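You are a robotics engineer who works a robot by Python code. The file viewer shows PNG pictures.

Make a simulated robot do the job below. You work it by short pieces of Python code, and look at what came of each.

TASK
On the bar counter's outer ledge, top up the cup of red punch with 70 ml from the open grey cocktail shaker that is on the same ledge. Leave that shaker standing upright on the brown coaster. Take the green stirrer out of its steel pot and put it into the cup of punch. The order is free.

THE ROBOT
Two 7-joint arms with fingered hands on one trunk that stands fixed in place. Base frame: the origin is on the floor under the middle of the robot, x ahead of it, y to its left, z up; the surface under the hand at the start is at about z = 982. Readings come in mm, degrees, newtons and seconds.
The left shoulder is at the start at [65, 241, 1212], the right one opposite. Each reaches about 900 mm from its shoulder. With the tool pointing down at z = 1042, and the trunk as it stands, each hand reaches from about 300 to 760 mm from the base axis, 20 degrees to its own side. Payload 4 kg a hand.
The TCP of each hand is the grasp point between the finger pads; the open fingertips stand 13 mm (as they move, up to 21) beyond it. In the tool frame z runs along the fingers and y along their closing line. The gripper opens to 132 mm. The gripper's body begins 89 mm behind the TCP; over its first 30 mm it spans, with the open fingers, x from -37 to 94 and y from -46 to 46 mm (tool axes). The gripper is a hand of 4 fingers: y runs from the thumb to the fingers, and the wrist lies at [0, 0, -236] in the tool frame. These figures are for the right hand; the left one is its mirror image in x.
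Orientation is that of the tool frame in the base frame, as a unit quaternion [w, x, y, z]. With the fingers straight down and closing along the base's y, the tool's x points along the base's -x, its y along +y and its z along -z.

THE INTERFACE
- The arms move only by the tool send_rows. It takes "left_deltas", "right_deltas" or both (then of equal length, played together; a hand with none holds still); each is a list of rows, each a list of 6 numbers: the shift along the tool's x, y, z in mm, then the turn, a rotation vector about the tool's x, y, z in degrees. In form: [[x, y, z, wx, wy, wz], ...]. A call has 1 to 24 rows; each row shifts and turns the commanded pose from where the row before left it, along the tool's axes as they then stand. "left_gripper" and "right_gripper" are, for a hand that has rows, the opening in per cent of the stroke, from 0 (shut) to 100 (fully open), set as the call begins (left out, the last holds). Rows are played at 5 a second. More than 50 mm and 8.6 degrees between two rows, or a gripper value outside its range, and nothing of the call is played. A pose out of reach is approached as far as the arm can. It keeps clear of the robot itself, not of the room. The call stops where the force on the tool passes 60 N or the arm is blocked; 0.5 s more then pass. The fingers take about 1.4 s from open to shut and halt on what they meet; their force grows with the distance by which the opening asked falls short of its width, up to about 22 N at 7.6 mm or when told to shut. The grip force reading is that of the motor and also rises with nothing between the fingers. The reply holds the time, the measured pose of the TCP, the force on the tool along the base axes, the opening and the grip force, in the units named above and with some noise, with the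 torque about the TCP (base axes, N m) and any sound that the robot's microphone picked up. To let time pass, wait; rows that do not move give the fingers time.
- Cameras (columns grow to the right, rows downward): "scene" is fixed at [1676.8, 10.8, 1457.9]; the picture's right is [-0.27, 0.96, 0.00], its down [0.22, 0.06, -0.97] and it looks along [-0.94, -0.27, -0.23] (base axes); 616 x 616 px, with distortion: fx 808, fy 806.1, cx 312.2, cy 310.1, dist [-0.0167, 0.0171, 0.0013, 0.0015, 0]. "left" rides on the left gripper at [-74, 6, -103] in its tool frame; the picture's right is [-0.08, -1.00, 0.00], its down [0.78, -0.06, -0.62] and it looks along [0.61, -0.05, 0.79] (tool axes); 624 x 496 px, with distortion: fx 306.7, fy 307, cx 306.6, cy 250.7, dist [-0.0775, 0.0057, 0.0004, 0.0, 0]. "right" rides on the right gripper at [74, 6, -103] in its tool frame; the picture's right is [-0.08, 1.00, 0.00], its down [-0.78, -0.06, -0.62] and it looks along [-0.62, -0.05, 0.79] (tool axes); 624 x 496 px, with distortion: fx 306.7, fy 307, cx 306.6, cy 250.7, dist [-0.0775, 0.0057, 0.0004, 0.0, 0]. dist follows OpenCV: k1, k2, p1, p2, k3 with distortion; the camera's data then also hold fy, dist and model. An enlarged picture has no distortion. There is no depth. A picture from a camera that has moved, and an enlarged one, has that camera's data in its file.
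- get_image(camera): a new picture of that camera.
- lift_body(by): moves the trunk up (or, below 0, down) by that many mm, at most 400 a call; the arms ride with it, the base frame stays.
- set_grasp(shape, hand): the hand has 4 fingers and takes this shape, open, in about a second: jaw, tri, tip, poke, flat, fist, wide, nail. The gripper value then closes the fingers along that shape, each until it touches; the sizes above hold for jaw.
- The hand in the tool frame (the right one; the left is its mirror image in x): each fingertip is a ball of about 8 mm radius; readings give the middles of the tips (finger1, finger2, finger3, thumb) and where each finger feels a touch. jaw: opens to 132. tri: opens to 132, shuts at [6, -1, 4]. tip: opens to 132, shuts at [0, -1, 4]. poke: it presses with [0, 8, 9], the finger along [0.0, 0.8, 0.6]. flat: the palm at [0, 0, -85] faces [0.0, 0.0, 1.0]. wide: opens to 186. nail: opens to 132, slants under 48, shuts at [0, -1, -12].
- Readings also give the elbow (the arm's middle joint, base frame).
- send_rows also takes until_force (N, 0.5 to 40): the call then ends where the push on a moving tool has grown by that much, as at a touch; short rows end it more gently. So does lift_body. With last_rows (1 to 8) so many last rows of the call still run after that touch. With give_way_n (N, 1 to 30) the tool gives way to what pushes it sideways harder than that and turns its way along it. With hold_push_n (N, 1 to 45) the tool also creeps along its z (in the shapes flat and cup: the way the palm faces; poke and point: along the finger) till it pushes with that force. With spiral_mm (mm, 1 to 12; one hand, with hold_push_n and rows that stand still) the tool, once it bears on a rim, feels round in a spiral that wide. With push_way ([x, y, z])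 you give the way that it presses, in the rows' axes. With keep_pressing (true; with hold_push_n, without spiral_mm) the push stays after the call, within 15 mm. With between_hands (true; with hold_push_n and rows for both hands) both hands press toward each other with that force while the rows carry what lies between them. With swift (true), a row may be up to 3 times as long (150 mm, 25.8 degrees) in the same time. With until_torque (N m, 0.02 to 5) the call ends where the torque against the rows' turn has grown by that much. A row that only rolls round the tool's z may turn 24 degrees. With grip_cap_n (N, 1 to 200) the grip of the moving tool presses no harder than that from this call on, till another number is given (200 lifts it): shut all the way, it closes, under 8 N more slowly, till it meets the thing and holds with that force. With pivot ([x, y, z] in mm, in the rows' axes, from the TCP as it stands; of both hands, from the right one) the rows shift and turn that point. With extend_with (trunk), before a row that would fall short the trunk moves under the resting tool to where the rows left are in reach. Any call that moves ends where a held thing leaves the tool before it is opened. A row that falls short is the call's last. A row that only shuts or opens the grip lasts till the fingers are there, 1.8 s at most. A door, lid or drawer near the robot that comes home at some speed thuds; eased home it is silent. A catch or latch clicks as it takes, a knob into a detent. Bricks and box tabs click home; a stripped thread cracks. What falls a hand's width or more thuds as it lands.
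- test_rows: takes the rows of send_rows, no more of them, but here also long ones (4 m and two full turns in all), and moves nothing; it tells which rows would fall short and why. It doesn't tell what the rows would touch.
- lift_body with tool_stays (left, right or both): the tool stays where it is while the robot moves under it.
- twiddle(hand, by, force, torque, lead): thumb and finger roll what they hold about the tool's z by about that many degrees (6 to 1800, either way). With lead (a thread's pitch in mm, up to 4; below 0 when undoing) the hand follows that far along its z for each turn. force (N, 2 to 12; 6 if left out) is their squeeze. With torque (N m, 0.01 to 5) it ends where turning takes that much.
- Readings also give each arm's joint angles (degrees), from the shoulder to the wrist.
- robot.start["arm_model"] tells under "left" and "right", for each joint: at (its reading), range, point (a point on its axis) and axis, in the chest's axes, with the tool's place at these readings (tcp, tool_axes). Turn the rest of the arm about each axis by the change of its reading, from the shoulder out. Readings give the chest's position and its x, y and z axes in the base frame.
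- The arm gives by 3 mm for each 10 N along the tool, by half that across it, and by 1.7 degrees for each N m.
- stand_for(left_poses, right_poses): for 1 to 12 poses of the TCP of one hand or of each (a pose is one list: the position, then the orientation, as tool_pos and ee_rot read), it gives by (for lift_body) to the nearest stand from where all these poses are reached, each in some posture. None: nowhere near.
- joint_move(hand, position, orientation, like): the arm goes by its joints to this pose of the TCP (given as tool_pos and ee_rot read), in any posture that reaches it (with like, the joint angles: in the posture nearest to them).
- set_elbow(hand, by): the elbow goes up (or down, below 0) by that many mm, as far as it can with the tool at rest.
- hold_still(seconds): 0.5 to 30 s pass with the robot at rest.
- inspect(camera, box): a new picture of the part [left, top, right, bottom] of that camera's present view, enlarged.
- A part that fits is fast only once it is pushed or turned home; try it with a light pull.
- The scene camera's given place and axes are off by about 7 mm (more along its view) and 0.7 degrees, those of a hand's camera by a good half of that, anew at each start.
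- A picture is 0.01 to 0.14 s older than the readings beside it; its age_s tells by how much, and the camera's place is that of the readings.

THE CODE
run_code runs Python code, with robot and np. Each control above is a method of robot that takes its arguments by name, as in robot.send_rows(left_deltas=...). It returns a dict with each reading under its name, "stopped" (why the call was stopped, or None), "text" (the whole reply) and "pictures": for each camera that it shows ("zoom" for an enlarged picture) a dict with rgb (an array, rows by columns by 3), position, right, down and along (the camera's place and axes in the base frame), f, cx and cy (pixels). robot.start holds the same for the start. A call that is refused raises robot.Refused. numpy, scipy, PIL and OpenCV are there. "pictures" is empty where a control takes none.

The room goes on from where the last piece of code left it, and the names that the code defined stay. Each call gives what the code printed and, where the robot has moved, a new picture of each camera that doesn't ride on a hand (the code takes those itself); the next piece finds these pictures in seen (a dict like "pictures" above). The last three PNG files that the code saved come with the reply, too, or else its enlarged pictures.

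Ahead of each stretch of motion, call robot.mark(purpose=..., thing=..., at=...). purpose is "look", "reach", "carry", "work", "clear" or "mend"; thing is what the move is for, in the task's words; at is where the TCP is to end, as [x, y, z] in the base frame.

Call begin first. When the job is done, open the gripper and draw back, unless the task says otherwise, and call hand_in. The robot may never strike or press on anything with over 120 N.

Request:
begin()

```text
The code runs in /workdir/runs/start0.
t: 0.0
left_tool_pos: [459.4, -4.3, 1342.6]
left_ee_rot: [0.0, 0.001, 1.0, 0.0]
left_wrist_force: [0.2, 0.9, 0.4]
left_moment: [0.02, -0.02, 0.01]
left_opening: 131.9
left_gripper_force: 0.1
left_shape: jaw
left_fingertips: [[-23.1, 74.5, 4.6], [0.4, 74.4, 5.0], [23.4, 73.9, 5.2], [0.0, -76.6, 3.6]]
left_joint angles: [142.0, 5.7, 79.7, 64.0, 136.2, 106.7, -29.2]
left_elbow: [296.5, 244.6, 1466.6]
right_tool_pos: [432.8, -468.7, 1350.6]
right_ee_rot: [-0.001, 0.001, 1.0, 0.0]
right_wrist_force: [0.9, 0.1, 0.7]
right_moment: [0.02, 0.02, 0.01]
right_opening: 131.9
right_gripper_force: 0.1
right_shape: jaw
right_fingertips: [[23.2, 73.7, 4.2], [-0.1, 74.2, 4.4], [-23.5, 74.1, 5.2], [0.2, -74.9, 4.1]]
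right_joint angles: [169.6, 6.0, -33.8, 71.5, 2.8, -93.7, -123.9]
right_elbow: [171.0, -293.9, 1536.7]
trunk travel left (down, up): [-225.0, 126.0]
chest position: [45.5, -1.0, 1213.0]
chest axes: [[0.9983, -0.0002, -0.059], [0.0002, 1.0, 0.0], [0.059, 0.0, 0.9983]]
at 0 s; pictures: scene
```

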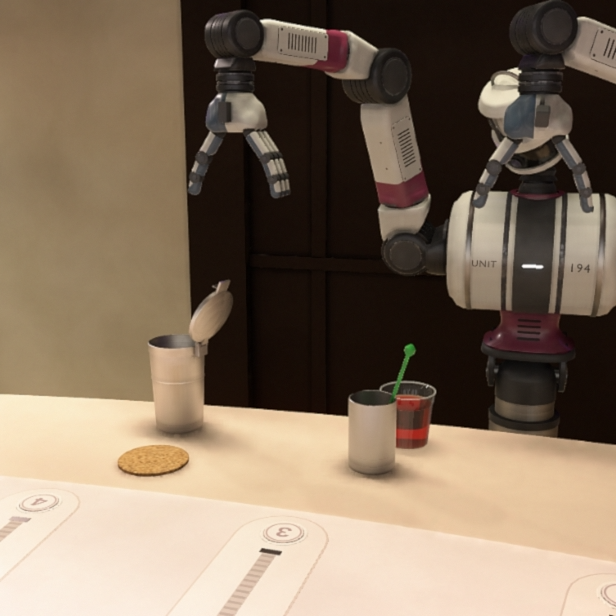

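```python
from PIL import Image
import json
print(robot.start.keys())
print(robot.start['arm_model'])
p=robot.start['pictures']['scene']
print({k:v for k,v in p.items() if k!='rgb'})
L=robot.get_image(camera='left'); R=robot.get_image(camera='right')
print(L['text'])
for n,r in (('left',L),('right',R)):
    q=r['pictures'][n]
    print({k:v for k,v in q.items() if k!='rgb'})
    Image.fromarray(q['rgb']).save(n+'0.png')
```

```text
dict_keys(['stopped', 'text', 't', 'left_tool_pos', 'left_ee_rot', 'left_wrist_force', 'left_moment', 'left_opening', 'left_gripper_force', 'left_shape', 'left_fingertips', 'left_joint angles', 'left_elbow', 'right_tool_pos', 'right_ee_rot', 'right_wrist_force', 'right_moment', 'right_opening', 'right_gripper_force', 'right_shape', 'right_fingertips', 'right_joint angles', 'right_elbow', 'trunk travel left (down, up)', 'chest position', 'chest axes', 'pictures', 'arm_model'])
{'left': {'at': [142.04, 5.67, 79.68, 64.0, 136.2, 106.65, -29.18], 'range': [[-66.0, 170.0], [-23.0, 147.0], [-147.0, 147.0], [2.0, 144.0], [-164.0, 164.0], [-115.0, 115.0], [-172.0, 172.0]], 'point': [[20.0, 170.2, 0.0], [20.0, 241.2, 0.0], [83.0, 251.4, 80.8], [236.2, 245.3, 268.2], [295.8, 176.3, 321.9], [392.5, -4.0, 389.5], [395.8, -4.0, 334.6]], 'axis': [[0.0, -1.0, 0.0], [-0.7884, 0.0, 0.6152], [-0.6122, -0.0988, -0.7845], [0.7647, 0.1783, -0.6192], [-0.4491, 0.8366, -0.3137], [0.8718, 0.4872, 0.0514], [-0.059, 0.0002, 0.9983]], 'slides': [False, False, False, False, False, False, False], 'tcp': [406.5, -4.0, 153.6], 'tool_axes': [[-0.9983, 0.0004, -0.059], [0.0004, 1.0, -0.0002], [0.059, -0.0002, -0.9983]]}, 'right': {'at': [169.6, 5.98, -33.76, 71.51, 2.79, -93.69, -123.89], 'range': [[-66.0, 170.0], [-23.0, 147.0], [-147.0, 147.0], [2.0, 144.0], [-164.0, 164.0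], [-115.0, 115.0], [-172.0, 172.0]], 'point': [[20.0, -170.2, 0.0], [20.0, -241.2, 0.0], [38.5, -251.9, 100.7], [106.2, -293.8, 329.4], [187.0, -347.9, 371.2], [364.2, -468.0, 395.7], [367.5, -468.0, 340.8]], 'axis': [[0.0, -1.0, 0.0], [0.9836, 0.0, -0.1806], [0.1796, -0.1042, 0.9782], [0.5622, 0.8268, -0.0151], [0.8225, -0.5572, 0.1139], [-0.5574, -0.8296, -0.0332], [0.0598, -0.0002, -0.9982]], 'slides': [False, False, False, False, False, False, False], 'tcp': [378.3, -468.0, 159.8], 'tool_axes': [[-0.9982, 0.001, -0.0598], [0.001, 1.0, -0.0001], [0.0598, -0.0002, -0.9982]]}}
{'position': array([1676.8,   10.8, 1457.9]), 'right': array([-0.2732,  0.962 ,  0.    ]), 'down': array([ 0.2203,  0.0626, -0.9734]), 'along': array([-0.9364, -0.2659, -0.2291]), 'f': 808.0, 'cx': 312.2, 'cy': 310.1, 'fy': 806.1, 'dist': array([-0.0167,  0.0171,  0.0013,  0.0015,  0.    ]), 'model': 'radial', 'age_s': 0.035}
taken
{'position': array([ 534.1,    1.7, 1445.1]), 'right': array([ 0.0757, -0.9971, -0.    ]), 'down': array([-0.7854, -0.0596,  0.6162]), 'along': array([-0.6144, -0.0466, -0.7876]), 'f': 306.7, 'cx': 306.6, 'cy': 250.7, 'fy': 307.0, 'dist': array([-0.0775,  0.0057,  0.0004,  0.    ,  0.    ]), 'model': 'radial', 'age_s': 0.028}
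{'position': array([ 357.5, -462.2, 1453.8]), 'right': array([0.0763, 0.9971, 0.0011]), 'down': array([ 0.7852, -0.0608,  0.6162]), 'along': array([ 0.6145, -0.0461, -0.7875]), 'f': 306.7, 'cx': 306.6, 'cy': 250.7, 'fy': 307.0, 'dist': array([-0.0775,  0.0057,  0.0004,  0.    ,  0.    ]), 'model': 'radial', 'age_s': 0.036}
at 0 s; pictures: left0.png, right0.png
```

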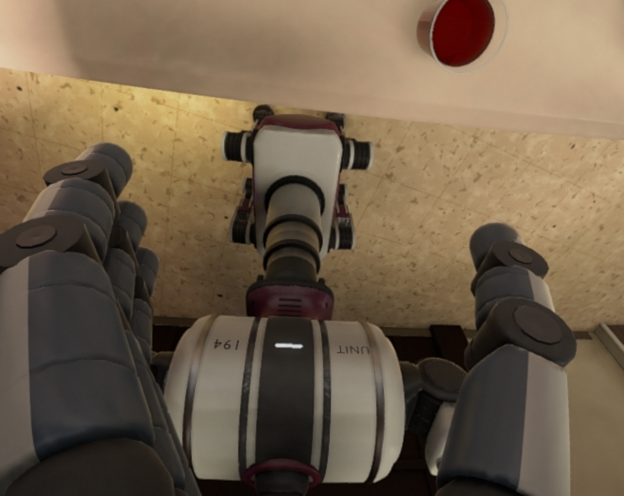

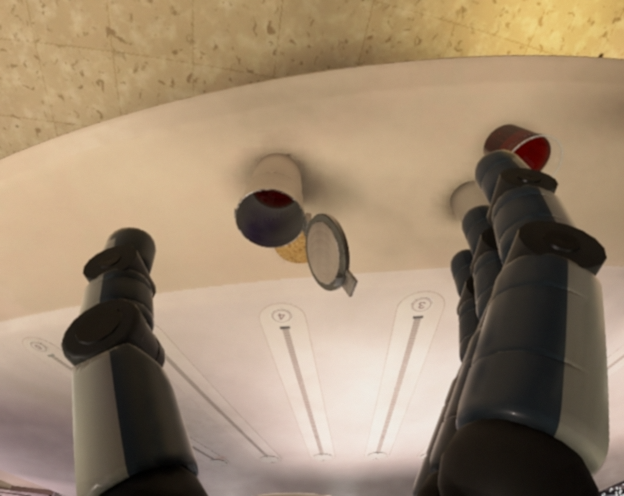

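```python
def zoom(cam,box,name):
    r=robot.inspect(camera=cam,box=box)
    q=r['pictures']['zoom']
    Image.fromarray(q['rgb']).save(name+'.png')
    print(name,q['rgb'].shape,{k:v for k,v in q.items() if k!='rgb'})
    return q
z1=zoom('scene',[100,270,310,480],'z1')
z2=zoom('scene',[320,335,470,485],'z2')
z3=zoom('right',[210,140,380,310],'z3')
```

```text
z1 (616, 616, 3) {'position': array([1676.8,   10.8, 1457.9]), 'right': array([-0.2732,  0.962 ,  0.    ]), 'down': array([ 0.2203,  0.0626, -0.9734]), 'along': array([-0.9364, -0.2659, -0.2291]), 'f': 2360.6, 'cx': 621.9, 'cy': 117.7, 'age_s': 0.035}
z2 (616, 616, 3) {'position': array([1676.8,   10.8, 1457.9]), 'right': array([-0.2732,  0.962 ,  0.    ]), 'down': array([ 0.2203,  0.0626, -0.9734]), 'along': array([-0.9364, -0.2659, -0.2291]), 'f': 3310.0, 'cx': -31.1, 'cy': -102.1, 'age_s': 0.035}
z3 (497, 624, 3) {'position': array([ 357.5, -462.2, 1453.8]), 'right': array([0.0763, 0.9971, 0.0011]), 'down': array([ 0.7852, -0.0608,  0.6162]), 'along': array([ 0.6145, -0.0461, -0.7875]), 'f': 882.8, 'cx': 346.3, 'cy': 324.2, 'age_s': 0.036}
at 0 s; pictures: z1.png, z2.png, z3.png
```

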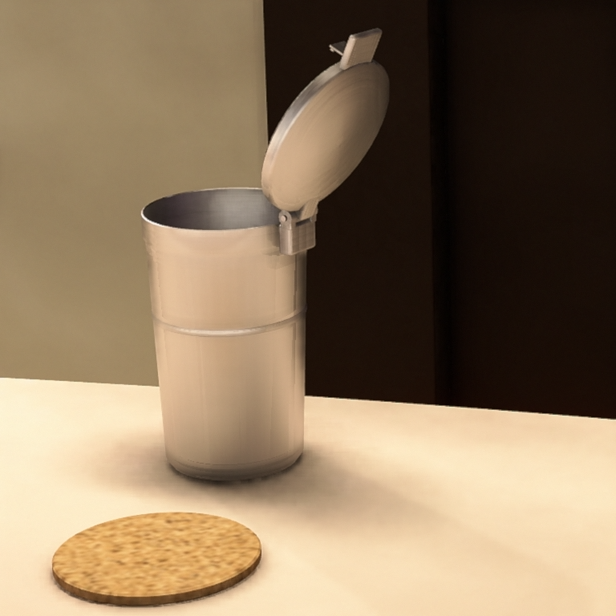

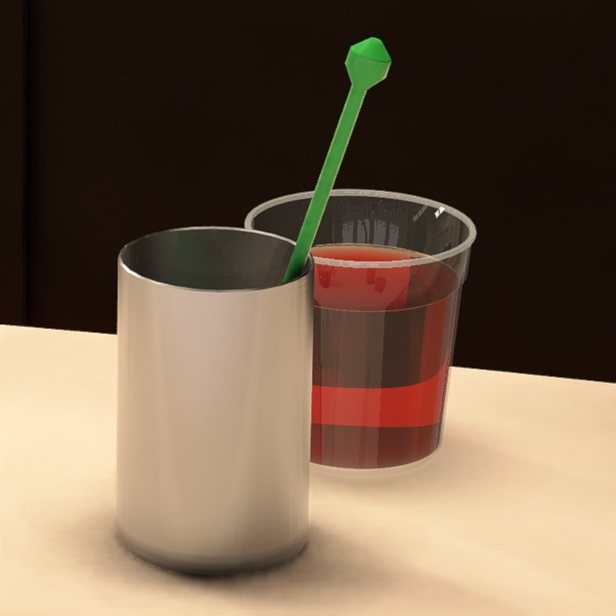

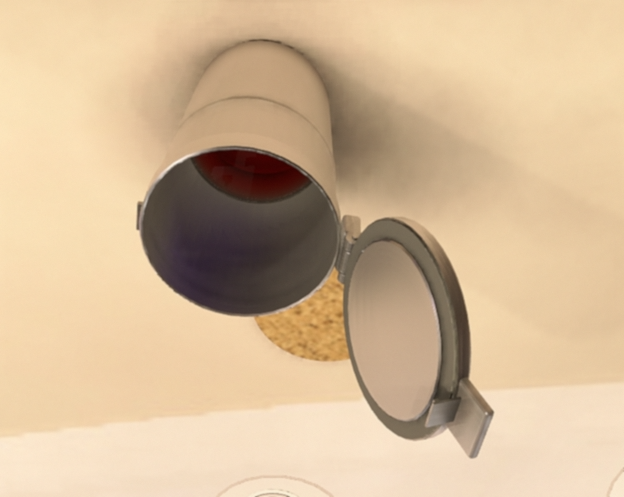

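```python
z4=zoom('left',[400,0,530,103],'z4')
z5=zoom('right',[440,110,580,240],'z5')
z6=zoom('scene',[140,270,245,375],'z6')
```

```text
z4 (497, 624, 3) {'position': array([ 534.1,    1.7, 1445.1]), 'right': array([ 0.0757, -0.9971, -0.    ]), 'down': array([-0.7854, -0.0596,  0.6162]), 'along': array([-0.6144, -0.0466, -0.7876]), 'f': 1189.4, 'cx': -357.3, 'cy': 1084.3, 'age_s': 0.028}
z5 (497, 624, 3) {'position': array([ 357.5, -462.2, 1453.8]), 'right': array([0.0763, 0.9971, 0.0011]), 'down': array([ 0.7852, -0.0608,  0.6162]), 'along': array([ 0.6145, -0.0461, -0.7875]), 'f': 1066.0, 'cx': -442.8, 'cy': 534.4, 'age_s': 0.036}
z6 (616, 616, 3) {'position': array([1676.8,   10.8, 1457.9]), 'right': array([-0.2732,  0.962 ,  0.    ]), 'down': array([ 0.2203,  0.0626, -0.9734]), 'along': array([-0.9364, -0.2659, -0.2291]), 'f': 4723.1, 'cx': 1008.4, 'cy': 235.6, 'age_s': 0.035}
at 0 s; pictures: z4.png, z5.png, z6.png
```

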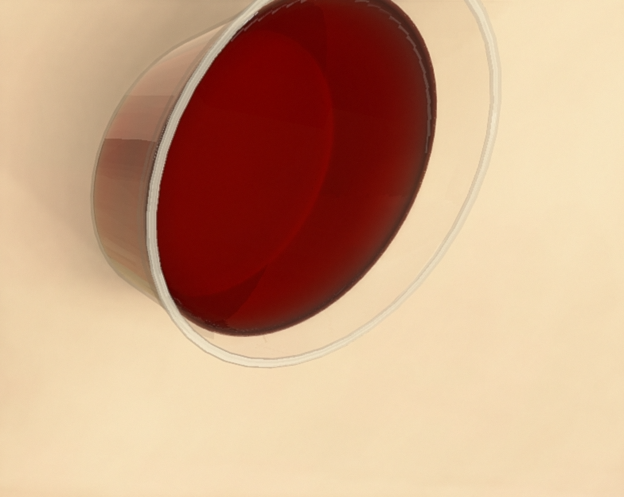

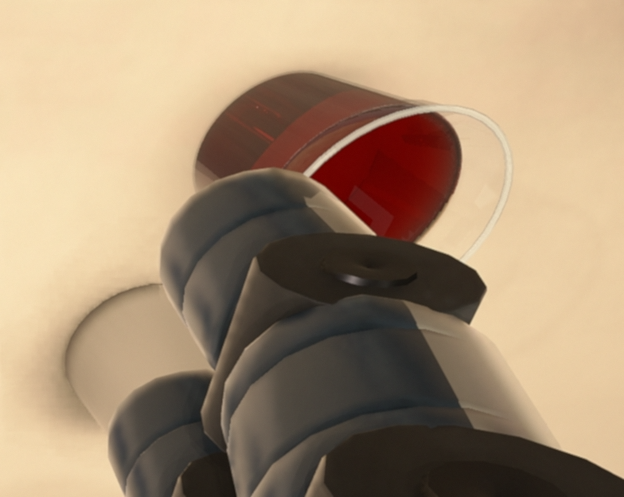

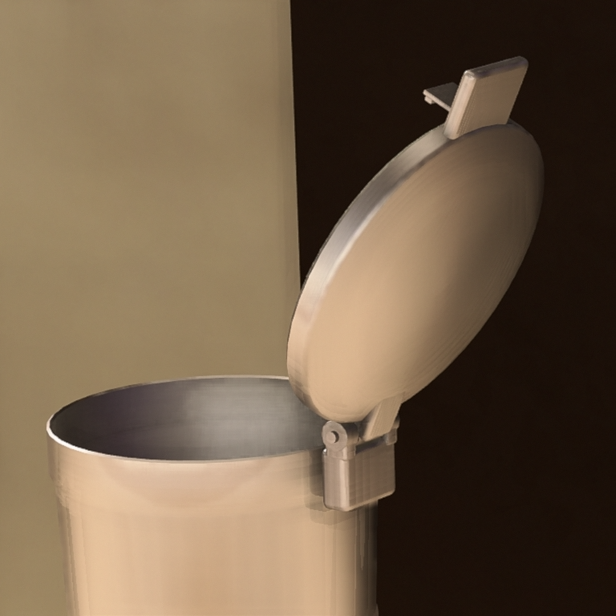

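```python
import cv2
from scipy.optimize import least_squares
from scipy.spatial.transform import Rotation as Rot
def ray(q,u,v):
    if 'dist' in q:
        K=np.array([[q['f'],0,q['cx']],[0,q['fy'],q['cy']],[0,0,1]])
        x,y=cv2.undistortPoints(np.array([[[u,v]]],float),K,np.array(q['dist'],float))[0,0]
    else:
        x=(u-q['cx'])/q['f'];y=(v-q['cy'])/q['f']
    d=np.array(q['along'])+x*np.array(q['right'])+y*np.array(q['down'])
    return np.array(q['position'],float),d/np.linalg.norm(d)
def onz(q,u,v,z):
    o,d=ray(q,u,v); return o+d*(z-o[2])/d[2]
def proj(q,P):
    P=np.atleast_2d(P)-np.array(q['position'])
    c=np.stack([P@q['right'],P@q['down'],P@q['along']],1)
    if 'dist' in q:
        K=np.array([[q['f'],0,q['cx']],[0,q['fy'],q['cy']],[0,0,1]])
        return cv2.projectPoints(c,np.zeros(3),np.zeros(3),K,np.array(q['dist'],float))[0][:,0]
    return np.stack([q['cx']+q['f']*c[:,0]/c[:,2],q['cy']+q['f']*c[:,1]/c[:,2]],1)
def tri(*obs):
    A=np.zeros((3,3));b=np.zeros(3)
    rs=[ray(*o) for o in obs]
    for o,d in rs:
        M=np.eye(3)-np.outer(d,d);A+=M;b+=M@o
    P=np.linalg.solve(A,b)
    return P,[np.linalg.norm(np.cross(P-o,d)) for o,d in rs]
def circ(c,r,n=360):
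    t=np.linspace(0,2*np.pi,n,endpoint=False)
    return np.stack([c[0]+r*np.cos(t),c[1]+r*np.sin(t),np.full(n,c[2])],1)
def polyd(pts,C):
    # distance of pts to closed polyline
    a=C;b=np.roll(C,-1,0);ab=b-a
    out=[]
    for p in pts:
        t=np.clip(((p-a)*ab).sum(1)/(ab*ab).sum(1),0,1)
        out.append(np.min(np.linalg.norm(a+t[:,None]*ab-p,axis=1)))
    return np.array(out)
def fitc(obs,x0,fixz=None,fixr=None):
    def un(x):
        x=x.copy()
        if fixz is not None:x[2]=fixz
        if fixr is not None:x[3]=fixr
        return x
    def f(x):
        x=un(x);o=[]
        for q,pts in obs:
            dist=np.linalg.norm(x[:3]-q['position'])
            o+=list(polyd(np.array(pts,float),proj(q,circ(x[:3],x[3])))*dist/q['f'])
        return np.array(o)
    s=least_squares(f,np.array(x0,float),diff_step=1e-5)
    return un(s.x).round(1),np.round(np.sqrt(np.mean(s.fun**2)),2)
sh_z6=[(47,428),(60,443),(100,454),(180,460),(260,458),(320,449),(75,401),(130,385),(200,377),(280,376)]
sh_z3=[(140,228),(152,187),(190,156),(235,147),(290,162),(325,193),(340,235),(325,276),(290,305),(245,316),(195,303),(158,272)]
print('shaker rim both',fitc([(z6,sh_z6),(z3,sh_z3)],[460,-500,1120,40]))
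print('shaker rim scene',fitc([(z6,sh_z6)],[460,-500,1120,40],fixr=40))
sb_z1=[(167,463),(180,473),(205,479),(235,481),(265,477),(290,468),(302,457)]
print('shaker base',fitc([(z1,sb_z1)],[460,-500,982,33],fixz=982))
co=[(52,563),(70,536),(110,519),(170,512),(220,519),(250,532),(262,548),(245,572),(200,590),(140,598),(90,593),(60,578)]
print('coaster',fitc([(z1,co)],[600,-500,986,45],fixz=986))
cup_z2=[(247,222),(270,203),(310,193),(360,192),(420,200),(460,215),(475,233),(460,251),(420,261),(370,265),(320,261)]
cup_z4=[(152,210),(158,280),(190,335),(265,364),(340,346),(410,288),(465,205),(495,100),(486,25),(175,115),(215,52)]
cup_z5=[(310,172),(350,135),(400,112),(445,108),(490,123),(509,165),(497,220),(468,258)]
print('cup rim',fitc([(z2,cup_z2),(z4,cup_z4),(z5,cup_z5)],[480,-170,1060,40]))
print('cup rim hands',fitc([(z4,cup_z4),(z5,cup_z5)],[480,-170,1060,40]))
print('cup rim s+l',fitc([(z2,cup_z2),(z4,cup_z4)],[480,-170,1060,40]))
pot_z2=[(118,260),(135,240),(175,229),(225,227),(270,234),(313,262),(295,282),(250,289),(200,290),(150,282),(128,272)]
pb=[(118,543),(135,560),(170,572),(210,576),(255,572),(290,561),(307,545)]
print('pot base',fitc([(z2,pb)],[600,-200,982,33],fixz=982))
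```

```text
shaker rim both (array([ 364.8, -491.4, 1119.2,  204.4]), np.float64(18.24))
shaker rim scene (array([1646.2,   30.3, 1460.3,   40. ]), np.float64(0.38))
shaker base (array([ 565.1, -524.8,  982. ,   37. ]), np.float64(0.28))
coaster (array([ 1675.9,    12.6,   986. , -1097.8]), np.float64(5.84))
cup rim (array([ 539.7, -167.1, 1067.6,   42.4]), np.float64(3.78))
cup rim hands (array([ 539.2, -167.5, 1068.9,   42.2]), np.float64(4.45))
cup rim s+l (array([ 543. , -167.6, 1067.6,   41. ]), np.float64(1.52))
pot base (array([ 632.2, -199.1,  982. ,   33.3]), np.float64(0.27))
at 0 s; pictures: none, as the robot has not moved
```

```python
def fitc(obs,x0,fixz=None,fixr=None):
    x0=np.array(x0,float)
    def un(x):
        x=x.copy()
        if fixz is not None:x[2]=fixz
        if fixr is not None:x[3]=fixr
        return x
    def f(x):
        x=un(x);o=[]
        for q,pts in obs:
            P=np.array([onz(q,u,v,x[2]) for u,v in pts])
            o+=list(np.linalg.norm(P[:,:2]-x[:2],axis=1)-x[3])
        return np.array(o)
    x1=least_squares(f,x0).x
    def g(x):
        x=un(x);o=[]
        for q,pts in obs:
            dist=np.linalg.norm(x0[:3]-q['position'])
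            o+=list(polyd(np.array(pts,float),proj(q,circ(x[:3],x[3])))*dist/q['f'])
        return np.array(o)
    s=least_squares(g,x1)
    return un(s.x).round(1),np.round(np.sqrt(np.mean(s.fun**2)),2)
print('shaker rim both',fitc([(z6,sh_z6),(z3,sh_z3)],[565,-525,1120,42]))
for z in (1110,1115,1120,1125,1130):
    print(z,fitc([(z6,sh_z6)],[565,-525,z,42],fixz=z),fitc([(z3,sh_z3)],[565,-525,z,42],fixz=z))
print('coaster',fitc([(z1,co)],[700,-500,986,45],fixz=986))
for z in (1060,1065,1070,1075):
    print(z,fitc([(z2,cup_z2)],[540,-167,z,42],fixz=z),fitc([(z4,cup_z4)],[540,-167,z,42],fixz=z),fitc([(z5,cup_z5)],[540,-167,z,42],fixz=z))
for z in (1075,1080,1085,1090):
    print(z,fitc([(z2,pot_z2)],[632,-199,z,33],fixz=z))
print('sh base z3',fitc([(z3,[(203,75),(225,50),(260,40),(295,50),(320,76)])],[565,-525,982,37],fixz=982,fixr=36))
print('pot base z5',fitc([(z5,[(67,360),(78,325),(110,297),(160,284)])],[632,-199,982,33],fixz=982,fixr=33))
print('cup base z5',fitc([(z5,[(196,165),(210,128),(250,88),(300,72),(330,76)])],[540,-167,982,33],fixz=982))
print('cup base z4',fitc([(z4,[(93,195),(102,135),(125,90),(165,55),(100,245),(118,274)])],[540,-167,982,33],fixz=982))
print('coaster z3',fitc([(z3,[(256,320),(275,343),(310,358),(345,359)])],[680,-520,986,45],fixz=986,fixr=45))
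```

```text
shaker rim both (array([ 564. , -525. , 1121.7,   43.8]), np.float64(0.42))
1110 (array([ 525.2, -544.4, 1110. ,   45.4]), np.float64(0.29)) (array([ 571.1, -527. , 1110. ,   45.2]), np.float64(0.38))
1115 (array([ 541.7, -536.4, 1115. ,   44.8]), np.float64(0.29)) (array([ 568. , -526. , 1115. ,   44.5]), np.float64(0.38))
1120 (array([ 558.3, -528.4, 1120. ,   44.1]), np.float64(0.29)) (array([ 564.9, -525.1, 1120. ,   43.8]), np.float64(0.37))
1125 (array([ 574.8, -520.4, 1125. ,   43.4]), np.float64(0.29)) (array([ 561.8, -524.1, 1125. ,   43.2]), np.float64(0.37))
1130 (array([ 591.4, -512.5, 1130. ,   42.8]), np.float64(0.29)) (array([ 558.7, -523.2, 1130. ,   42.5]), np.float64(0.37))
coaster (array([ 704.7, -501.6,  986. ,   50.5]), np.float64(0.66))
1060 (array([ 520.8, -167.4, 1060. ,   41.7]), np.float64(0.2)) (array([ 542.9, -171.9, 1060. ,   41.7]), np.float64(0.52)) (array([ 538. , -158.9, 1060. ,   42.3]), np.float64(0.62))
1065 (array([ 535.3, -165.2, 1065. ,   41.2]), np.float64(0.2)) (array([ 542.8, -169.6, 1065. ,   41.2]), np.float64(0.51)) (array([ 535.7, -162.8, 1065. ,   41.7]), np.float64(0.62))
1070 (array([ 549.8, -162.9, 1070. ,   40.7]), np.float64(0.2)) (array([ 542.7, -167.4, 1070. ,   40.6]), np.float64(0.51)) (array([ 533.4, -166.6, 1070. ,   41.2]), np.float64(0.61))
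1075 (array([ 564.4, -160.7, 1075. ,   40.1]), np.float64(0.2)) (array([ 542.6, -165.1, 1075. ,   40.1]), np.float64(0.5)) (array([ 531.1, -170.5, 1075. ,   40.6]), np.float64(0.61))
1075 (array([ 610.9, -203.4, 1075. ,   33.6]), np.float64(0.29))
1080 (array([ 624.8, -200.6, 1080. ,   33.1]), np.float64(0.29))
1085 (array([ 638.8, -197.8, 1085. ,   32.7]), np.float64(0.29))
1090 (array([ 652.7, -195. , 1090. ,   32.3]), np.float64(0.29))
sh base z3 (array([ 562.8, -524.8,  982. ,   36. ]), np.float64(0.16))
pot base z5 (array([ 629.5, -196.1,  982. ,   33. ]), np.float64(0.53))
cup base z5 (array([ 535.5, -160.7,  982. ,   32. ]), np.float64(0.28))
cup base z4 (array([ 543.4, -169.2,  982. ,   32.1]), np.float64(0.67))
coaster z3 (array([ 708.1, -504.3,  986. ,   45. ]), np.float64(0.77))
at 0 s; pictures: none, as the robot has not moved
```

```python
SH=np.array([564.,-525.])
print('tab',tri((z6,527,60),(z3,493,412)),tri((z6,468,72),(z3,472,457)))
print('tab alt',tri((z6,468,72),(z3,493,412)),tri((z6,527,60),(z3,472,457)))
print('hinge',tri((z6,362,432),(z3,349,255)))
c=onz(z3,138,215,1115);print('catch',c,np.degrees(np.arctan2(c[1]-SH[1],c[0]-SH[0])))
for p in [(352,230),(343,280)]:
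    c=onz(z3,*p,1124);print('h',c,np.degrees(np.arctan2(c[1]-SH[1],c[0]-SH[0])))
liq=[(194,163),(205,178),(225,194),(255,202),(285,198),(309,181)]
for z in (1020,1030,1040,1045,1050,1060):
    r=36+(z-982)/140*7.5-1
    print(z,r,fitc([(z3,liq)],[564,-525,z,r],fixz=z,fixr=r))
ridge=[(160,323),(185,331),(220,334),(260,330),(295,318)]
for z in (1055,1060,1065,1070):
    print('ridge',z,fitc([(z1,ridge)],[564,-525,z,41],fixz=z,fixr=41))
Rq=R['pictures']['right'];Lq=L['pictures']['left']
print('edge',[onz(Rq,*p,982).round() for p in [(0,160),(100,122),(200,94),(300,73),(400,61),(500,56),(620,58)]])
print('edge L',[onz(Lq,*p,982).round() for p in [(0,68),(150,88),(300,108),(450,125),(620,138)]])
S0=robot.start['pictures']['scene']
print('inner',[onz(S0,*p,982).round() for p in [(0,474),(150,492),(300,512),(450,534),(615,560)]])
print('inner R',[onz(Rq,*p,982).round() for p in [(0,320),(180,290),(300,277),(440,268)]])
z7=zoom('scene',[355,365,458,468],'z7')
z8=zoom('scene',[350,330,453,433],'z8')
z9=zoom('scene',[170,0,320,210],'z9')
```

```text
tab (array([ 578.45475857, -427.30404569, 1226.70113808]), [np.float64(0.6912416618513091), np.float64(0.6912416618512052)]) (array([ 600.24763267, -434.50300996, 1227.35047105]), [np.float64(0.650811328405604), np.float64(0.6508113284056704)])
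tab alt (array([ 585.38934698, -433.09042446, 1223.38912035]), [np.float64(7.766606253470448), np.float64(7.766606253470148)]) (array([ 592.72022277, -428.82897358, 1230.76970736]), [np.float64(6.1976980298384134), np.float64(6.197698029838472)])
hinge (array([ 575.74256041, -477.57602208, 1124.28986135]), [np.float64(0.30657995600466176), np.float64(0.30657995600459675)])
catch [ 553.32172603 -569.58645401 1115.        ] -103.46842165441947
h [ 562.82449388 -475.02266487 1124.        ] 91.34739323992065
h [ 589.18705156 -481.05374761 1124.        ] 60.181550719900706
1020 37.035714285714285 (array([ 568.2, -526.5, 1020. ,   37. ]), np.float64(0.25))
1030 37.57142857142857 (array([ 561.6, -524.5, 1030. ,   37.6]), np.float64(0.53))
1040 38.107142857142854 (array([ 555.1, -522.6, 1040. ,   38.1]), np.float64(0.8))
1045 38.375 (array([ 551.8, -521.6, 1045. ,   38.4]), np.float64(0.92))
1050 38.642857142857146 (array([ 548.6, -520.7, 1050. ,   38.6]), np.float64(1.04))
1060 39.17857142857143 (array([ 542.1, -518.7, 1060. ,   39.2]), np.float64(1.26))
ridge 1055 (array([ 536.2, -539. , 1055. ,   41. ]), np.float64(0.13))
ridge 1060 (array([ 549.7, -532.5, 1060. ,   41. ]), np.float64(0.19))
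ridge 1065 (array([ 563.1, -525.9, 1065. ,   41. ]), np.float64(0.26))
ridge 1070 (array([ 576.6, -519.3, 1070. ,   41. ]), np.float64(0.32))
edge [array([ 488., -998.,  982.]), array([ 452., -786.,  982.]), array([ 431., -620.,  982.]), array([ 417., -475.,  982.]), array([ 411., -339.,  982.]), array([ 409., -200.,  982.]), array([411., -16., 982.])]
edge L [array([469., 434., 982.]), array([444., 215., 982.]), array([429.,   3., 982.]), array([ 426., -220.,  982.]), array([ 442., -513.,  982.])]
inner [array([ 802., -687.,  982.]), array([ 795., -461.,  982.]), array([ 794., -256.,  982.]), array([798., -70., 982.]), array([807., 113., 982.])]
inner R [array([  895., -1318.,   982.]), array([ 814., -777.,  982.]), array([ 794., -509.,  982.]), array([ 792., -217.,  982.])]
z7 (616, 616, 3) {'position': array([1676.8,   10.8, 1457.9]), 'right': array([-0.2732,  0.962 ,  0.    ]), 'down': array([ 0.2203,  0.0626, -0.9734]), 'along': array([-0.9364, -0.2659, -0.2291]), 'f': 4820.5, 'cx': -254.4, 'cy': -328.2, 'age_s': 0.035}
z8 (616, 616, 3) {'position': array([1676.8,   10.8, 1457.9]), 'right': array([-0.2732,  0.962 ,  0.    ]), 'down': array([ 0.2203,  0.0626, -0.9734]), 'along': array([-0.9364, -0.2659, -0.2291]), 'f': 4820.5, 'cx': -224.8, 'cy': -118.9, 'age_s': 0.035}
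z9 (616, 616, 3) {'position': array([1676.8,   10.8, 1457.9]), 'right': array([-0.2732,  0.962 ,  0.    ]), 'down': array([ 0.2203,  0.0626, -0.9734]), 'along': array([-0.9364, -0.2659, -0.2291]), 'f': 2348.7, 'cx': 504.4, 'cy': 907.7, 'age_s': 0.035}
at 0 s; pictures: z7.png, z8.png, z9.png
```

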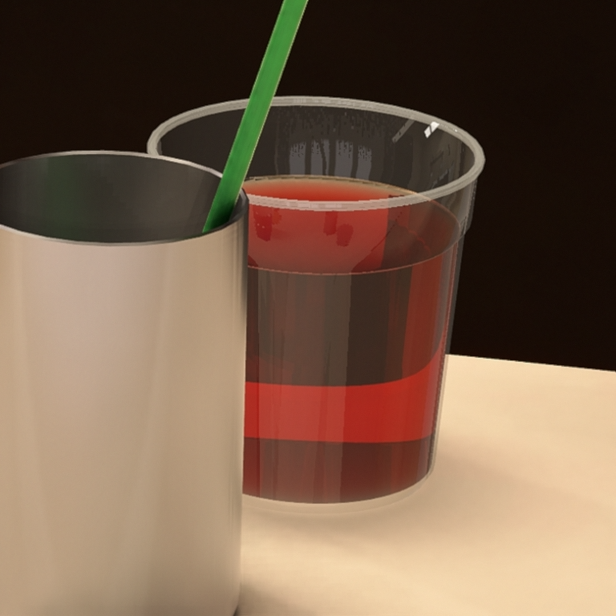

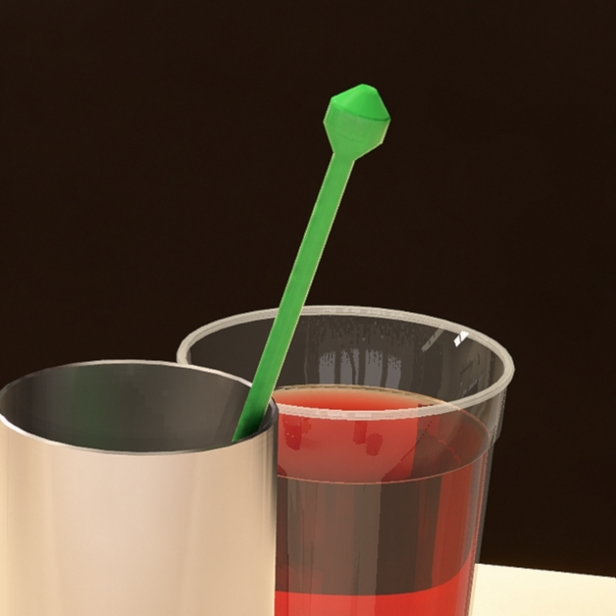

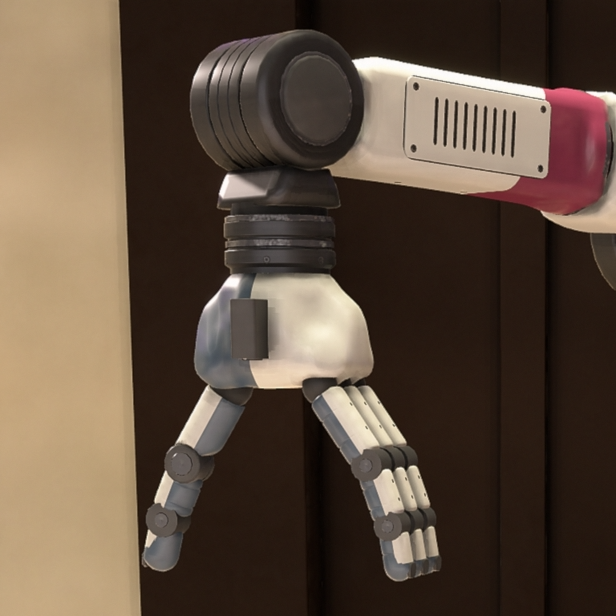

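```python
def crop(q,box,s,name,gain=1.0):
    im=Image.fromarray(np.clip(q['rgb'].astype(float)*gain,0,255).astype(np.uint8)).crop(box).resize(((box[2]-box[0])*s,(box[3]-box[1])*s),Image.BICUBIC)
    im.save(name+'.png')
crop(z7,(240,80,500,300),4,'c1',1.3)
crop(z7,(240,380,460,540),4,'c2',1.0)
a=z7['rgb'].astype(int)
for v in list(range(92,112))+list(range(170,212))+list(range(266,280)):
    print(v,a[v,312:320].mean(0).round())
```

```text
92 [24. 14.  7.]
93 [24. 14.  7.]
94 [21. 12.  5.]
95 [28. 19. 11.]
96 [94. 86. 74.]
97 [168. 160. 144.]
98 [172. 162. 146.]
99 [160. 150. 134.]
100 [160. 151. 135.]
101 [166. 157. 142.]
102 [153. 143. 128.]
103 [144. 134. 119.]
104 [160. 150. 134.]
105 [141. 131. 118.]
106 [69. 60. 51.]
107 [46. 39. 32.]
108 [50. 43. 36.]
109 [52. 45. 38.]
110 [52. 45. 38.]
111 [52. 44. 38.]
170 [85. 78. 74.]
171 [85. 78. 74.]
172 [84. 78. 74.]
173 [84. 76. 70.]
174 [95. 82. 72.]
175 [129. 110.  92.]
176 [143. 121.  97.]
177 [121.  98.  71.]
178 [117.  93.  65.]
179 [148. 119.  88.]
180 [165. 128.  96.]
181 [170. 124.  91.]
182 [170. 117.  85.]
183 [169. 108.  76.]
184 [170. 102.  72.]
185 [172.  97.  68.]
186 [173.  91.  63.]
187 [174.  87.  60.]
188 [176.  82.  56.]
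189 [176.  78.  53.]
190 [177.  74.  50.]
191 [176.  70.  46.]
192 [175.  65.  42.]
193 [174.  61.  39.]
194 [173.  58.  36.]
195 [172.  54.  34.]
196 [172.  50.  31.]
197 [169.  47.  28.]
198 [168.  45.  28.]
199 [158.  43.  26.]
200 [154.  60.  44.]
201 [192. 127. 110.]
202 [205. 163. 146.]
203 [188. 154. 138.]
204 [184. 151. 137.]
205 [191. 158. 144.]
206 [191. 158. 144.]
207 [187. 154. 139.]
208 [180. 146. 130.]
209 [187. 147. 131.]
210 [182. 126. 111.]
211 [154.  76.  62.]
266 [119.  60.  48.]
267 [118.  60.  48.]
268 [116.  60.  48.]
269 [114.  60.  47.]
270 [112.  60.  47.]
271 [108.  59.  46.]
272 [107.  59.  46.]
273 [123.  76.  61.]
274 [128.  85.  70.]
275 [105.  70.  56.]
276 [94. 65. 52.]
277 [94. 68. 55.]
278 [94. 68. 55.]
279 [94. 68. 56.]
at 0 s; pictures: c1.png, c2.png
```

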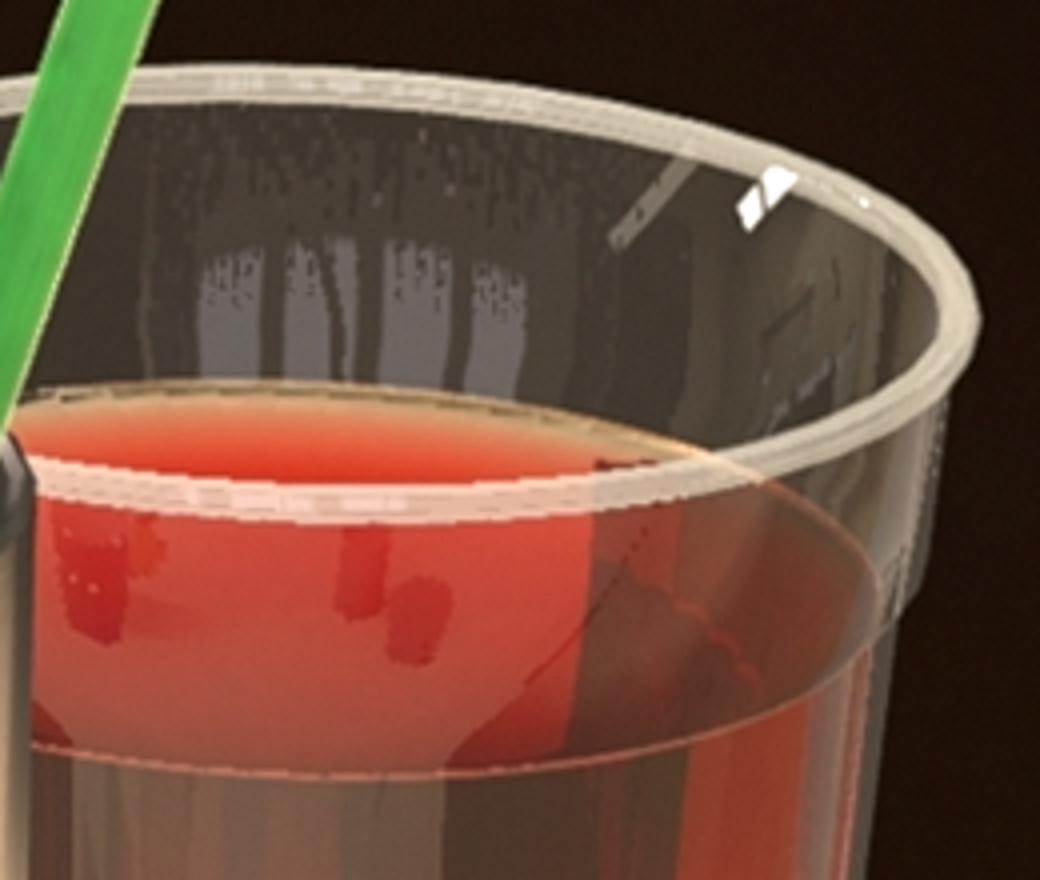

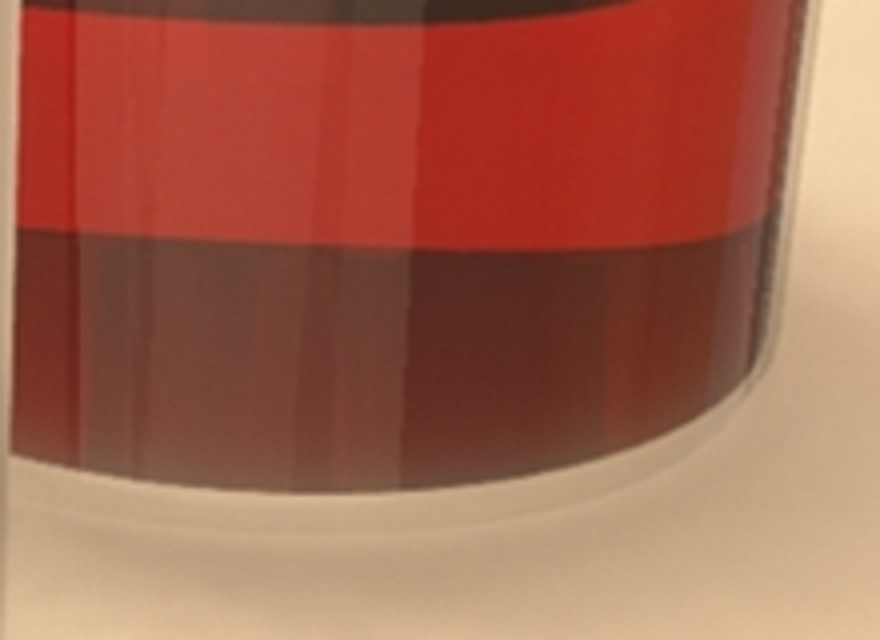

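```python
def C1(p): return [(240+x/4-0.375,80+y/4-0.375) for x,y in p]
rim7=C1([(280,82),(500,97),(700,140),(860,200),(958,315),(860,418),(700,468),(500,500),(350,503),(100,482)])+[(152,148),(175,122),(215,107)]
liq7=C1([(100,754),(350,775),(560,763),(700,733),(820,683),(880,605),(830,520),(760,470),(600,418),(450,389),(300,381),(100,388)])
bot7=[(240+x/4,380+y/4) for x,y in [(20,457),(150,482),(330,492),(500,480),(650,440),(750,372)]]
base7=[(240+x/4,380+y/4) for x,y in [(100,518),(330,537),(520,520),(660,470),(750,405),(772,360)]]
print('base',fitc([(z7,base7)],[540,-166,982,32],fixz=982))
for z in (1066,1067,1068): print('rim',fitc([(z7,rim7)],[540,-166,z,41],fixz=z))
for z in (1047,1048,1049,1050): print('liq',fitc([(z7,liq7)],[540,-166,z,38],fixz=z))
for z in (983,984,985,986): print('bot',fitc([(z7,bot7)],[540,-166,z,31],fixz=z))
liq4=[(270,2),(400,10),(425,50),(437,110),(420,190),(380,258),(320,312),(250,335),(200,326),(175,300)]
for z in (1047,1048,1049,1050): print('liq L',fitc([(z4,liq4)],[540,-166,z,38],fixz=z))
for z in (1066,1067,1068): print('rim L',fitc([(z4,cup_z4)],[540,-166,z,41],fixz=z))
# shaker volume model
def vol(theta,r0=35.3,r1=42.8,H=136.,head=0):
    th=np.radians(theta);h=np.linspace(0,H,600);r=r0+(r1-r0)*h/H
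    # height of point (x forward,h): h cos - x sin ; lip: H cos - r1 sin
    x0=((h-H)*np.cos(th)+r1*np.sin(th)-head)/np.sin(th)
    u=np.clip(x0/r,-1,1);A=r*r*(np.arccos(u)-u*np.sqrt(1-u*u))
    return np.trapezoid(A,h)/1000
for t in range(60,92,2): print(t,round(vol(t),1),round(vol(t,head=2),1))
for h in (36,40,44): print(h,np.pi*h*(35.3+h/2*7.5/136)**2/1000)
```

```text
base (array([ 535.5, -166.8,  982. ,   33.3]), np.float64(0.18))
rim (array([ 537.6, -165. , 1066. ,   40.4]), np.float64(0.15))
rim (array([ 540.5, -164.5, 1067. ,   40.3]), np.float64(0.15))
rim (array([ 543.4, -164.1, 1068. ,   40.2]), np.float64(0.15))
liq (array([ 537.3, -165. , 1047. ,   36.4]), np.float64(0.15))
liq (array([ 540. , -164.5, 1048. ,   36.3]), np.float64(0.15))
liq (array([ 542.8, -164.1, 1049. ,   36.2]), np.float64(0.15))
liq (array([ 545.6, -163.7, 1050. ,   36.1]), np.float64(0.15))
bot (array([ 532.3, -166. ,  983. ,   31.9]), np.float64(0.03))
bot (array([ 534.7, -165.6,  984. ,   31.8]), np.float64(0.03))
bot (array([ 537.1, -165.2,  985. ,   31.8]), np.float64(0.03))
bot (array([ 539.5, -164.8,  986. ,   31.7]), np.float64(0.03))
liq L (array([ 543.1, -169.4, 1047. ,   36.6]), np.float64(0.55))
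liq L (array([ 543.1, -169. , 1048. ,   36.5]), np.float64(0.55))
liq L (array([ 543. , -168.6, 1049. ,   36.4]), np.float64(0.55))
liq L (array([ 543. , -168.1, 1050. ,   36.3]), np.float64(0.54))
rim L (array([ 542.8, -169.2, 1066. ,   41. ]), np.float64(0.51))
rim L (array([ 542.7, -168.7, 1067. ,   40.9]), np.float64(0.51))
rim L (array([ 542.7, -168.3, 1068. ,   40.8]), np.float64(0.51))
60 281.6 300.7
62 254.8 274.4
64 227.5 247.1
66 200.3 219.6
68 173.8 192.6
70 148.1 166.3
72 123.5 140.9
74 100.2 116.7
76 78.3 93.9
78 58.1 72.6
80 39.9 53.0
82 24.0 35.4
84 10.9 20.3
86 1.8 8.3
88 0.0 1.3
90 0.0 0.5
36 148.96686014938672
40 166.52629199614967
44 184.2905986226498
at 0 s; pictures: none, as the robot has not moved
```

```python
# stirrer: line through the pot, resting on rim and opposite bottom corner
POT=np.array([631.5,-199.]);
rod=[(343,158),(322,218),(295,297),(262,398),(247,435)]
def stir(az,zr=1082.5,zb=988,rr=29.5,rb=28.5):
    e=np.array([np.cos(np.radians(az)),np.sin(np.radians(az))])
    A=np.r_[POT-rb*e,zb];B=np.r_[POT+rr*e,zr];return A,(B-A)/np.linalg.norm(B-A)
for az in (50,60,70,100,120,130,140,150,160):
    A,d=stir(az);pp=proj(z8,[A+d*100,A+d*200]);n=pp[1]-pp[0];n/=np.linalg.norm(n)
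    o,dd=ray(z8,357,122)
    s=np.linalg.lstsq(np.stack([d,-dd],1),o-A,rcond=None)[0]
    print(az,[round(float(n[0]*(p[1]-pp[0][1])-n[1]*(p[0]-pp[0][0])),1) for p in rod],round(s[0]),(A+d*s[0]).round(),proj(Rq,A+d*s[0]).round())
def Rm(al,p,roll=0):
    a,p_=np.radians(al),np.radians(p)
    z=np.array([np.cos(a)*np.cos(p_),np.sin(a)*np.cos(p_),-np.sin(p_)])
    x=np.array([np.cos(a)*np.sin(p_),np.sin(a)*np.sin(p_),np.cos(p_)])
    return np.stack([x,np.cross(z,x),z],1)@Rot.from_rotvec([0,0,np.radians(roll)]).as_matrix()
def q2R(q): return Rot.from_quat([q[1],q[2],q[3],q[0]]).as_matrix()
def R2q(R): q=Rot.from_matrix(R).as_quat();return [q[3],q[0],q[1],q[2]]
def rows_from(P0,R0,poses):
    out=[]
    for P,R_ in poses:
        out.append(list(map(float,np.r_[R0.T@(np.array(P)-P0),np.degrees(Rot.from_matrix(R0.T@R_).as_rotvec())])))
        P0,R0=np.array(P,float),R_
    return out
cmd={h:(np.array(robot.start[h+'_tool_pos'],float),q2R(robot.start[h+'_ee_rot'])) for h in('left','right')}
AL=-14;PG=10
zG=Rm(AL,PG)[:,2]
G=np.r_[SH,1040.]+zG*4
from scipy.interpolate import CubicSpline
pre=G-zG*100
sp=CubicSpline([0,.5,1],[cmd['right'][0],[415,-478,1200],pre])
poses=[(sp(s),Rm(AL,90+(PG-90)*s,-194*(1-s))) for s in np.linspace(0,1,13)[1:]]
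poses+=[(G,Rm(AL,PG)),(G+[0,0,60],Rm(AL,PG)),([500,-380,1110],Rm(10,PG+15)),([450,-260,1100],Rm(35,PG+45)),([457,-233,1103],Rm(40,PG+76)),([450,-260,1100],Rm(35,PG+45)),([560,-420,1110],Rm(0,PG+10)),([709,-503,1090],Rm(-14,PG)),([709,-503,1045],Rm(-14,PG)),([610,-480,1065],Rm(-14,PG))]
t=robot.test_rows(right_deltas=rows_from(*cmd['right'],poses));print(t['text']);print(t.keys())
```

```text
50 [-21.1, -11.5, 1.8, 20.0, 24.1] 211 [ 684. -136. 1168.] [[553. 294.]]
60 [-51.8, -38.3, -19.9, 4.9, 11.5] 202 [ 670. -132. 1160.] [[557. 282.]]
70 [-71.2, -55.2, -33.6, -4.7, 3.5] 194 [ 656. -130. 1153.] [[559. 272.]]
100 [-77.4, -60.6, -38.0, -7.8, 0.9] 180 [ 620. -134. 1142.] [[562. 246.]]
120 [-48.0, -34.9, -17.2, 6.8, 13.1] 178 [ 599. -143. 1140.] [[562. 233.]]
130 [-24.7, -14.7, -0.8, 18.2, 22.6] 178 [ 590. -149. 1140.] [[560. 228.]]
140 [3.7, 10.1, 19.1, 32.1, 34.2] 179 [ 582. -157. 1141.] [[558. 223.]]
150 [36.8, 38.9, 42.3, 48.1, 47.5] 180 [ 575. -166. 1141.] [[553. 219.]]
160 [73.9, 71.2, 68.2, 65.9, 62.3] 180 [ 570. -177. 1141.] [[547. 216.]]
right hand would fall short: row 10, 17, 18, 20 (row 10: joint 4 at its end (1 is at the shoulder); short by 17.0 mm and 12.0 degrees; another posture of the arm reaches the last pose; with extend_with the robot looks for a place from which the rows are in reach)
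right fingertips at the last pose, as now bent (base frame): [[601.0, -553.0, 1087.0], [598.0, -552.0, 1065.0], [594.0, -551.0, 1042.0], [633.0, -407.0, 1065.0]]
dict_keys(['stopped', 'text', 'right hand would fall short', 'right fingertips at the last pose, as now bent (base frame)', 'pictures'])
at 0 s; pictures: scene
```

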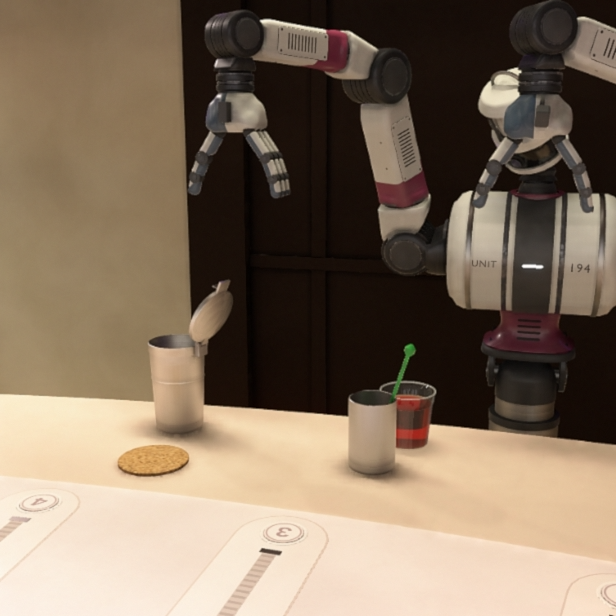

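```python
AM=robot.start['arm_model']
CH=np.array(robot.start['chest position']);CA=np.array(robot.start['chest axes']).T
def fk(h,q,CH=CH,CA=CA):
    m=AM[h];Rr=np.eye(3);t=np.zeros(3);pts=[]
    for i in range(7):
        p=np.array(m['point'][i]);a=np.array(m['axis'][i]);a=a/np.linalg.norm(a)
        pts.append(CH+CA@(Rr@p+t))
        Ri=Rot.from_rotvec(a*np.radians(q[i]-m['at'][i])).as_matrix()
        t=t+Rr@(p-Ri@p);Rr=Rr@Ri
    return CH+CA@(Rr@np.array(m['tcp'])+t),CA@Rr@np.array(m['tool_axes']).T,np.array(pts)
P,R_,pts=fk('right',AM['right']['at']);print(P,R_.round(3),pts.round())
def ik(h,P,Rt,q0,w=0.05,CH=CH):
    rg=np.array(AM[h]['range']);q0=np.clip(q0,rg[:,0]+.01,rg[:,1]-.01)
    def f(q):
        p,r,_=fk(h,q,CH)
        return np.r_[p-P,np.degrees(Rot.from_matrix(r.T@Rt).as_rotvec())*4,w*(q-q0)]
    s=least_squares(f,q0,bounds=(rg[:,0],rg[:,1]))
    return s.x,np.linalg.norm(s.fun[:6])
q=np.array(AM['right']['at'])
for j4 in (144,130,120,100):
    qq=q.copy();qq[3]=j4;pp=fk('right',qq)[2];print(j4,np.linalg.norm(pp[5]-pp[1]))
def sim(h,poses,q,start=None,n=4,CH=CH):
    P0,R0=start if start else fk(h,q,CH)[:2]
    for i,(P,Rt) in enumerate(poses):
        rv=Rot.from_matrix(R0.T@Rt).as_rotvec()
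        for s in np.arange(1,n+1)/n:
            q,e=ik(h,P0+(np.array(P)-P0)*s,R0@Rot.from_rotvec(rv*s).as_matrix(),q,CH=CH)
        P0,R0=np.array(P,float),Rt
        pp=fk(h,q,CH)[2]
        print(i+1,np.round(P),q.round(),round(e,1),'el',pp[3].round(),'wr',pp[5].round(),round(np.linalg.norm(pp[5]-pp[1])))
    return q
_=sim('right',poses,q)
```

```text
[ 432.49149 -469.07566 1350.20864] [[-1.     0.001  0.001]
 [ 0.001  1.    -0.   ]
 [-0.001 -0.    -1.   ]] [[  65. -171. 1212.]
 [  65. -242. 1212.]
 [  90. -253. 1311.]
 [ 171. -295. 1536.]
 [ 254. -349. 1573.]
 [ 432. -469. 1587.]
 [ 432. -469. 1532.]]
144 263.05788960104667
130 334.96940077621986
120 383.4184354148337
100 471.32854016084616
1 [ 425. -469. 1325.] [ 170.   -3.  -45.   85.   15.  -82. -118.] 0.0 el [ 166. -246. 1541.] wr [ 398. -463. 1560.] 529
2 [ 419. -470. 1300.] [ 170.   -9.  -51.   96.   25.  -72. -112.] 0.0 el [ 163. -212. 1541.] wr [ 366. -457. 1530.] 487
3 [ 415. -471. 1274.] [ 170.  -13.  -55.  106.   34.  -63. -105.] 0.0 el [ 161. -189. 1539.] wr [ 336. -452. 1496.] 445
4 [ 413. -473. 1249.] [ 170.  -15.  -57.  115.   45.  -55. -100.] 0.0 el [ 160. -177. 1537.] wr [ 310. -448. 1461.] 405
5 [ 413. -475. 1225.] [170. -15. -58. 124.  58. -48. -97.] 0.0 el [ 159. -176. 1537.] wr [ 287. -444. 1422.] 366
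6 [ 415. -478. 1200.] [170. -14. -57. 131.  74. -43. -98.] 0.0 el [ 160. -186. 1538.] wr [ 268. -441. 1381.] 330
7 [ 419. -481. 1176.] [ 170.   -9.  -55.  137.   94.  -40. -103.] 0.0 el [ 163. -212. 1541.] wr [ 253. -439. 1338.] 300
8 [ 426. -484. 1151.] [ 167.   -4.  -54.  142.  115.  -45. -109.] 0.0 el [ 180. -244. 1537.] wr [ 242. -439. 1293.] 276
9 [ 434. -488. 1127.] [ 163.    4.  -52.  144.  130.  -54. -111.] 0.7 el [ 200. -291. 1525.] wr [ 236. -439. 1246.] 263
10 [ 445. -492. 1104.] [ 160.   15.  -48.  144.  140.  -64. -109.] 2.2 el [ 213. -354. 1503.] wr [ 235. -443. 1198.] 263
11 [ 458. -497. 1080.] [ 157.   28.  -43.  142.  145.  -73. -107.] 0.0 el [ 215. -422. 1465.] wr [ 238. -442. 1148.] 272
12 [ 472. -502. 1057.] [ 154.   42.  -36.  138.  144.  -79. -102.] 0.0 el [ 207. -485. 1411.] wr [ 246. -446. 1098.] 295
13 [ 568. -526. 1039.] [ 144.   42.  -22.  120.  151.  -68. -100.] 0.0 el [ 244. -482. 1383.] wr [ 342. -470. 1080.] 381
14 [ 568. -526. 1099.] [155.  37. -27. 124. 152. -62. -97.] 0.0 el [ 216. -460. 1433.] wr [ 342. -470. 1140.] 365
15 [ 500 -380 1110] [170.  25. -32. 140. 128. -46. -87.] 0.0 el [ 161. -404. 1501.] wr [ 289. -417. 1210.] 284
16 [ 450 -260 1100] [169.  -7. -25. 137.  79. -42. -33.] 0.0 el [ 177. -211. 1536.] wr [ 339. -338. 1294.] 301
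17 [ 457 -233 1103] [163. -23. -18. 117.  39. -53.  16.] 0.0 el [ 202. -117. 1502.] wr [ 444. -244. 1339.] 400
18 [ 450 -260 1100] [170.  -5. -24. 137.  78. -39. -32.] 0.1 el [ 172. -223. 1539.] wr [ 339. -338. 1294.] 301
19 [ 560 -420 1110] [151.  10. -32. 132. 141. -62. -71.] 0.0 el [ 265. -316. 1483.] wr [ 338. -420. 1191.] 326
20 [ 709 -503 1090] [135.  23. -15. 100. 164. -52. -86.] 1.8 el [ 319. -384. 1397.] wr [ 483. -449. 1131.] 473
21 [ 709 -503 1045] [ 130.   36.   -2.   97.  164.  -53. -102.] 0.0 el [ 306. -446. 1351.] wr [ 483. -447. 1086.] 482
22 [ 610 -480 1065] [ 144.   39.  -12.  120.  162.  -64. -107.] 0.0 el [ 256. -463. 1395.] wr [ 384. -424. 1106.] 382
at 0 s; pictures: none, as the robot has not moved
```

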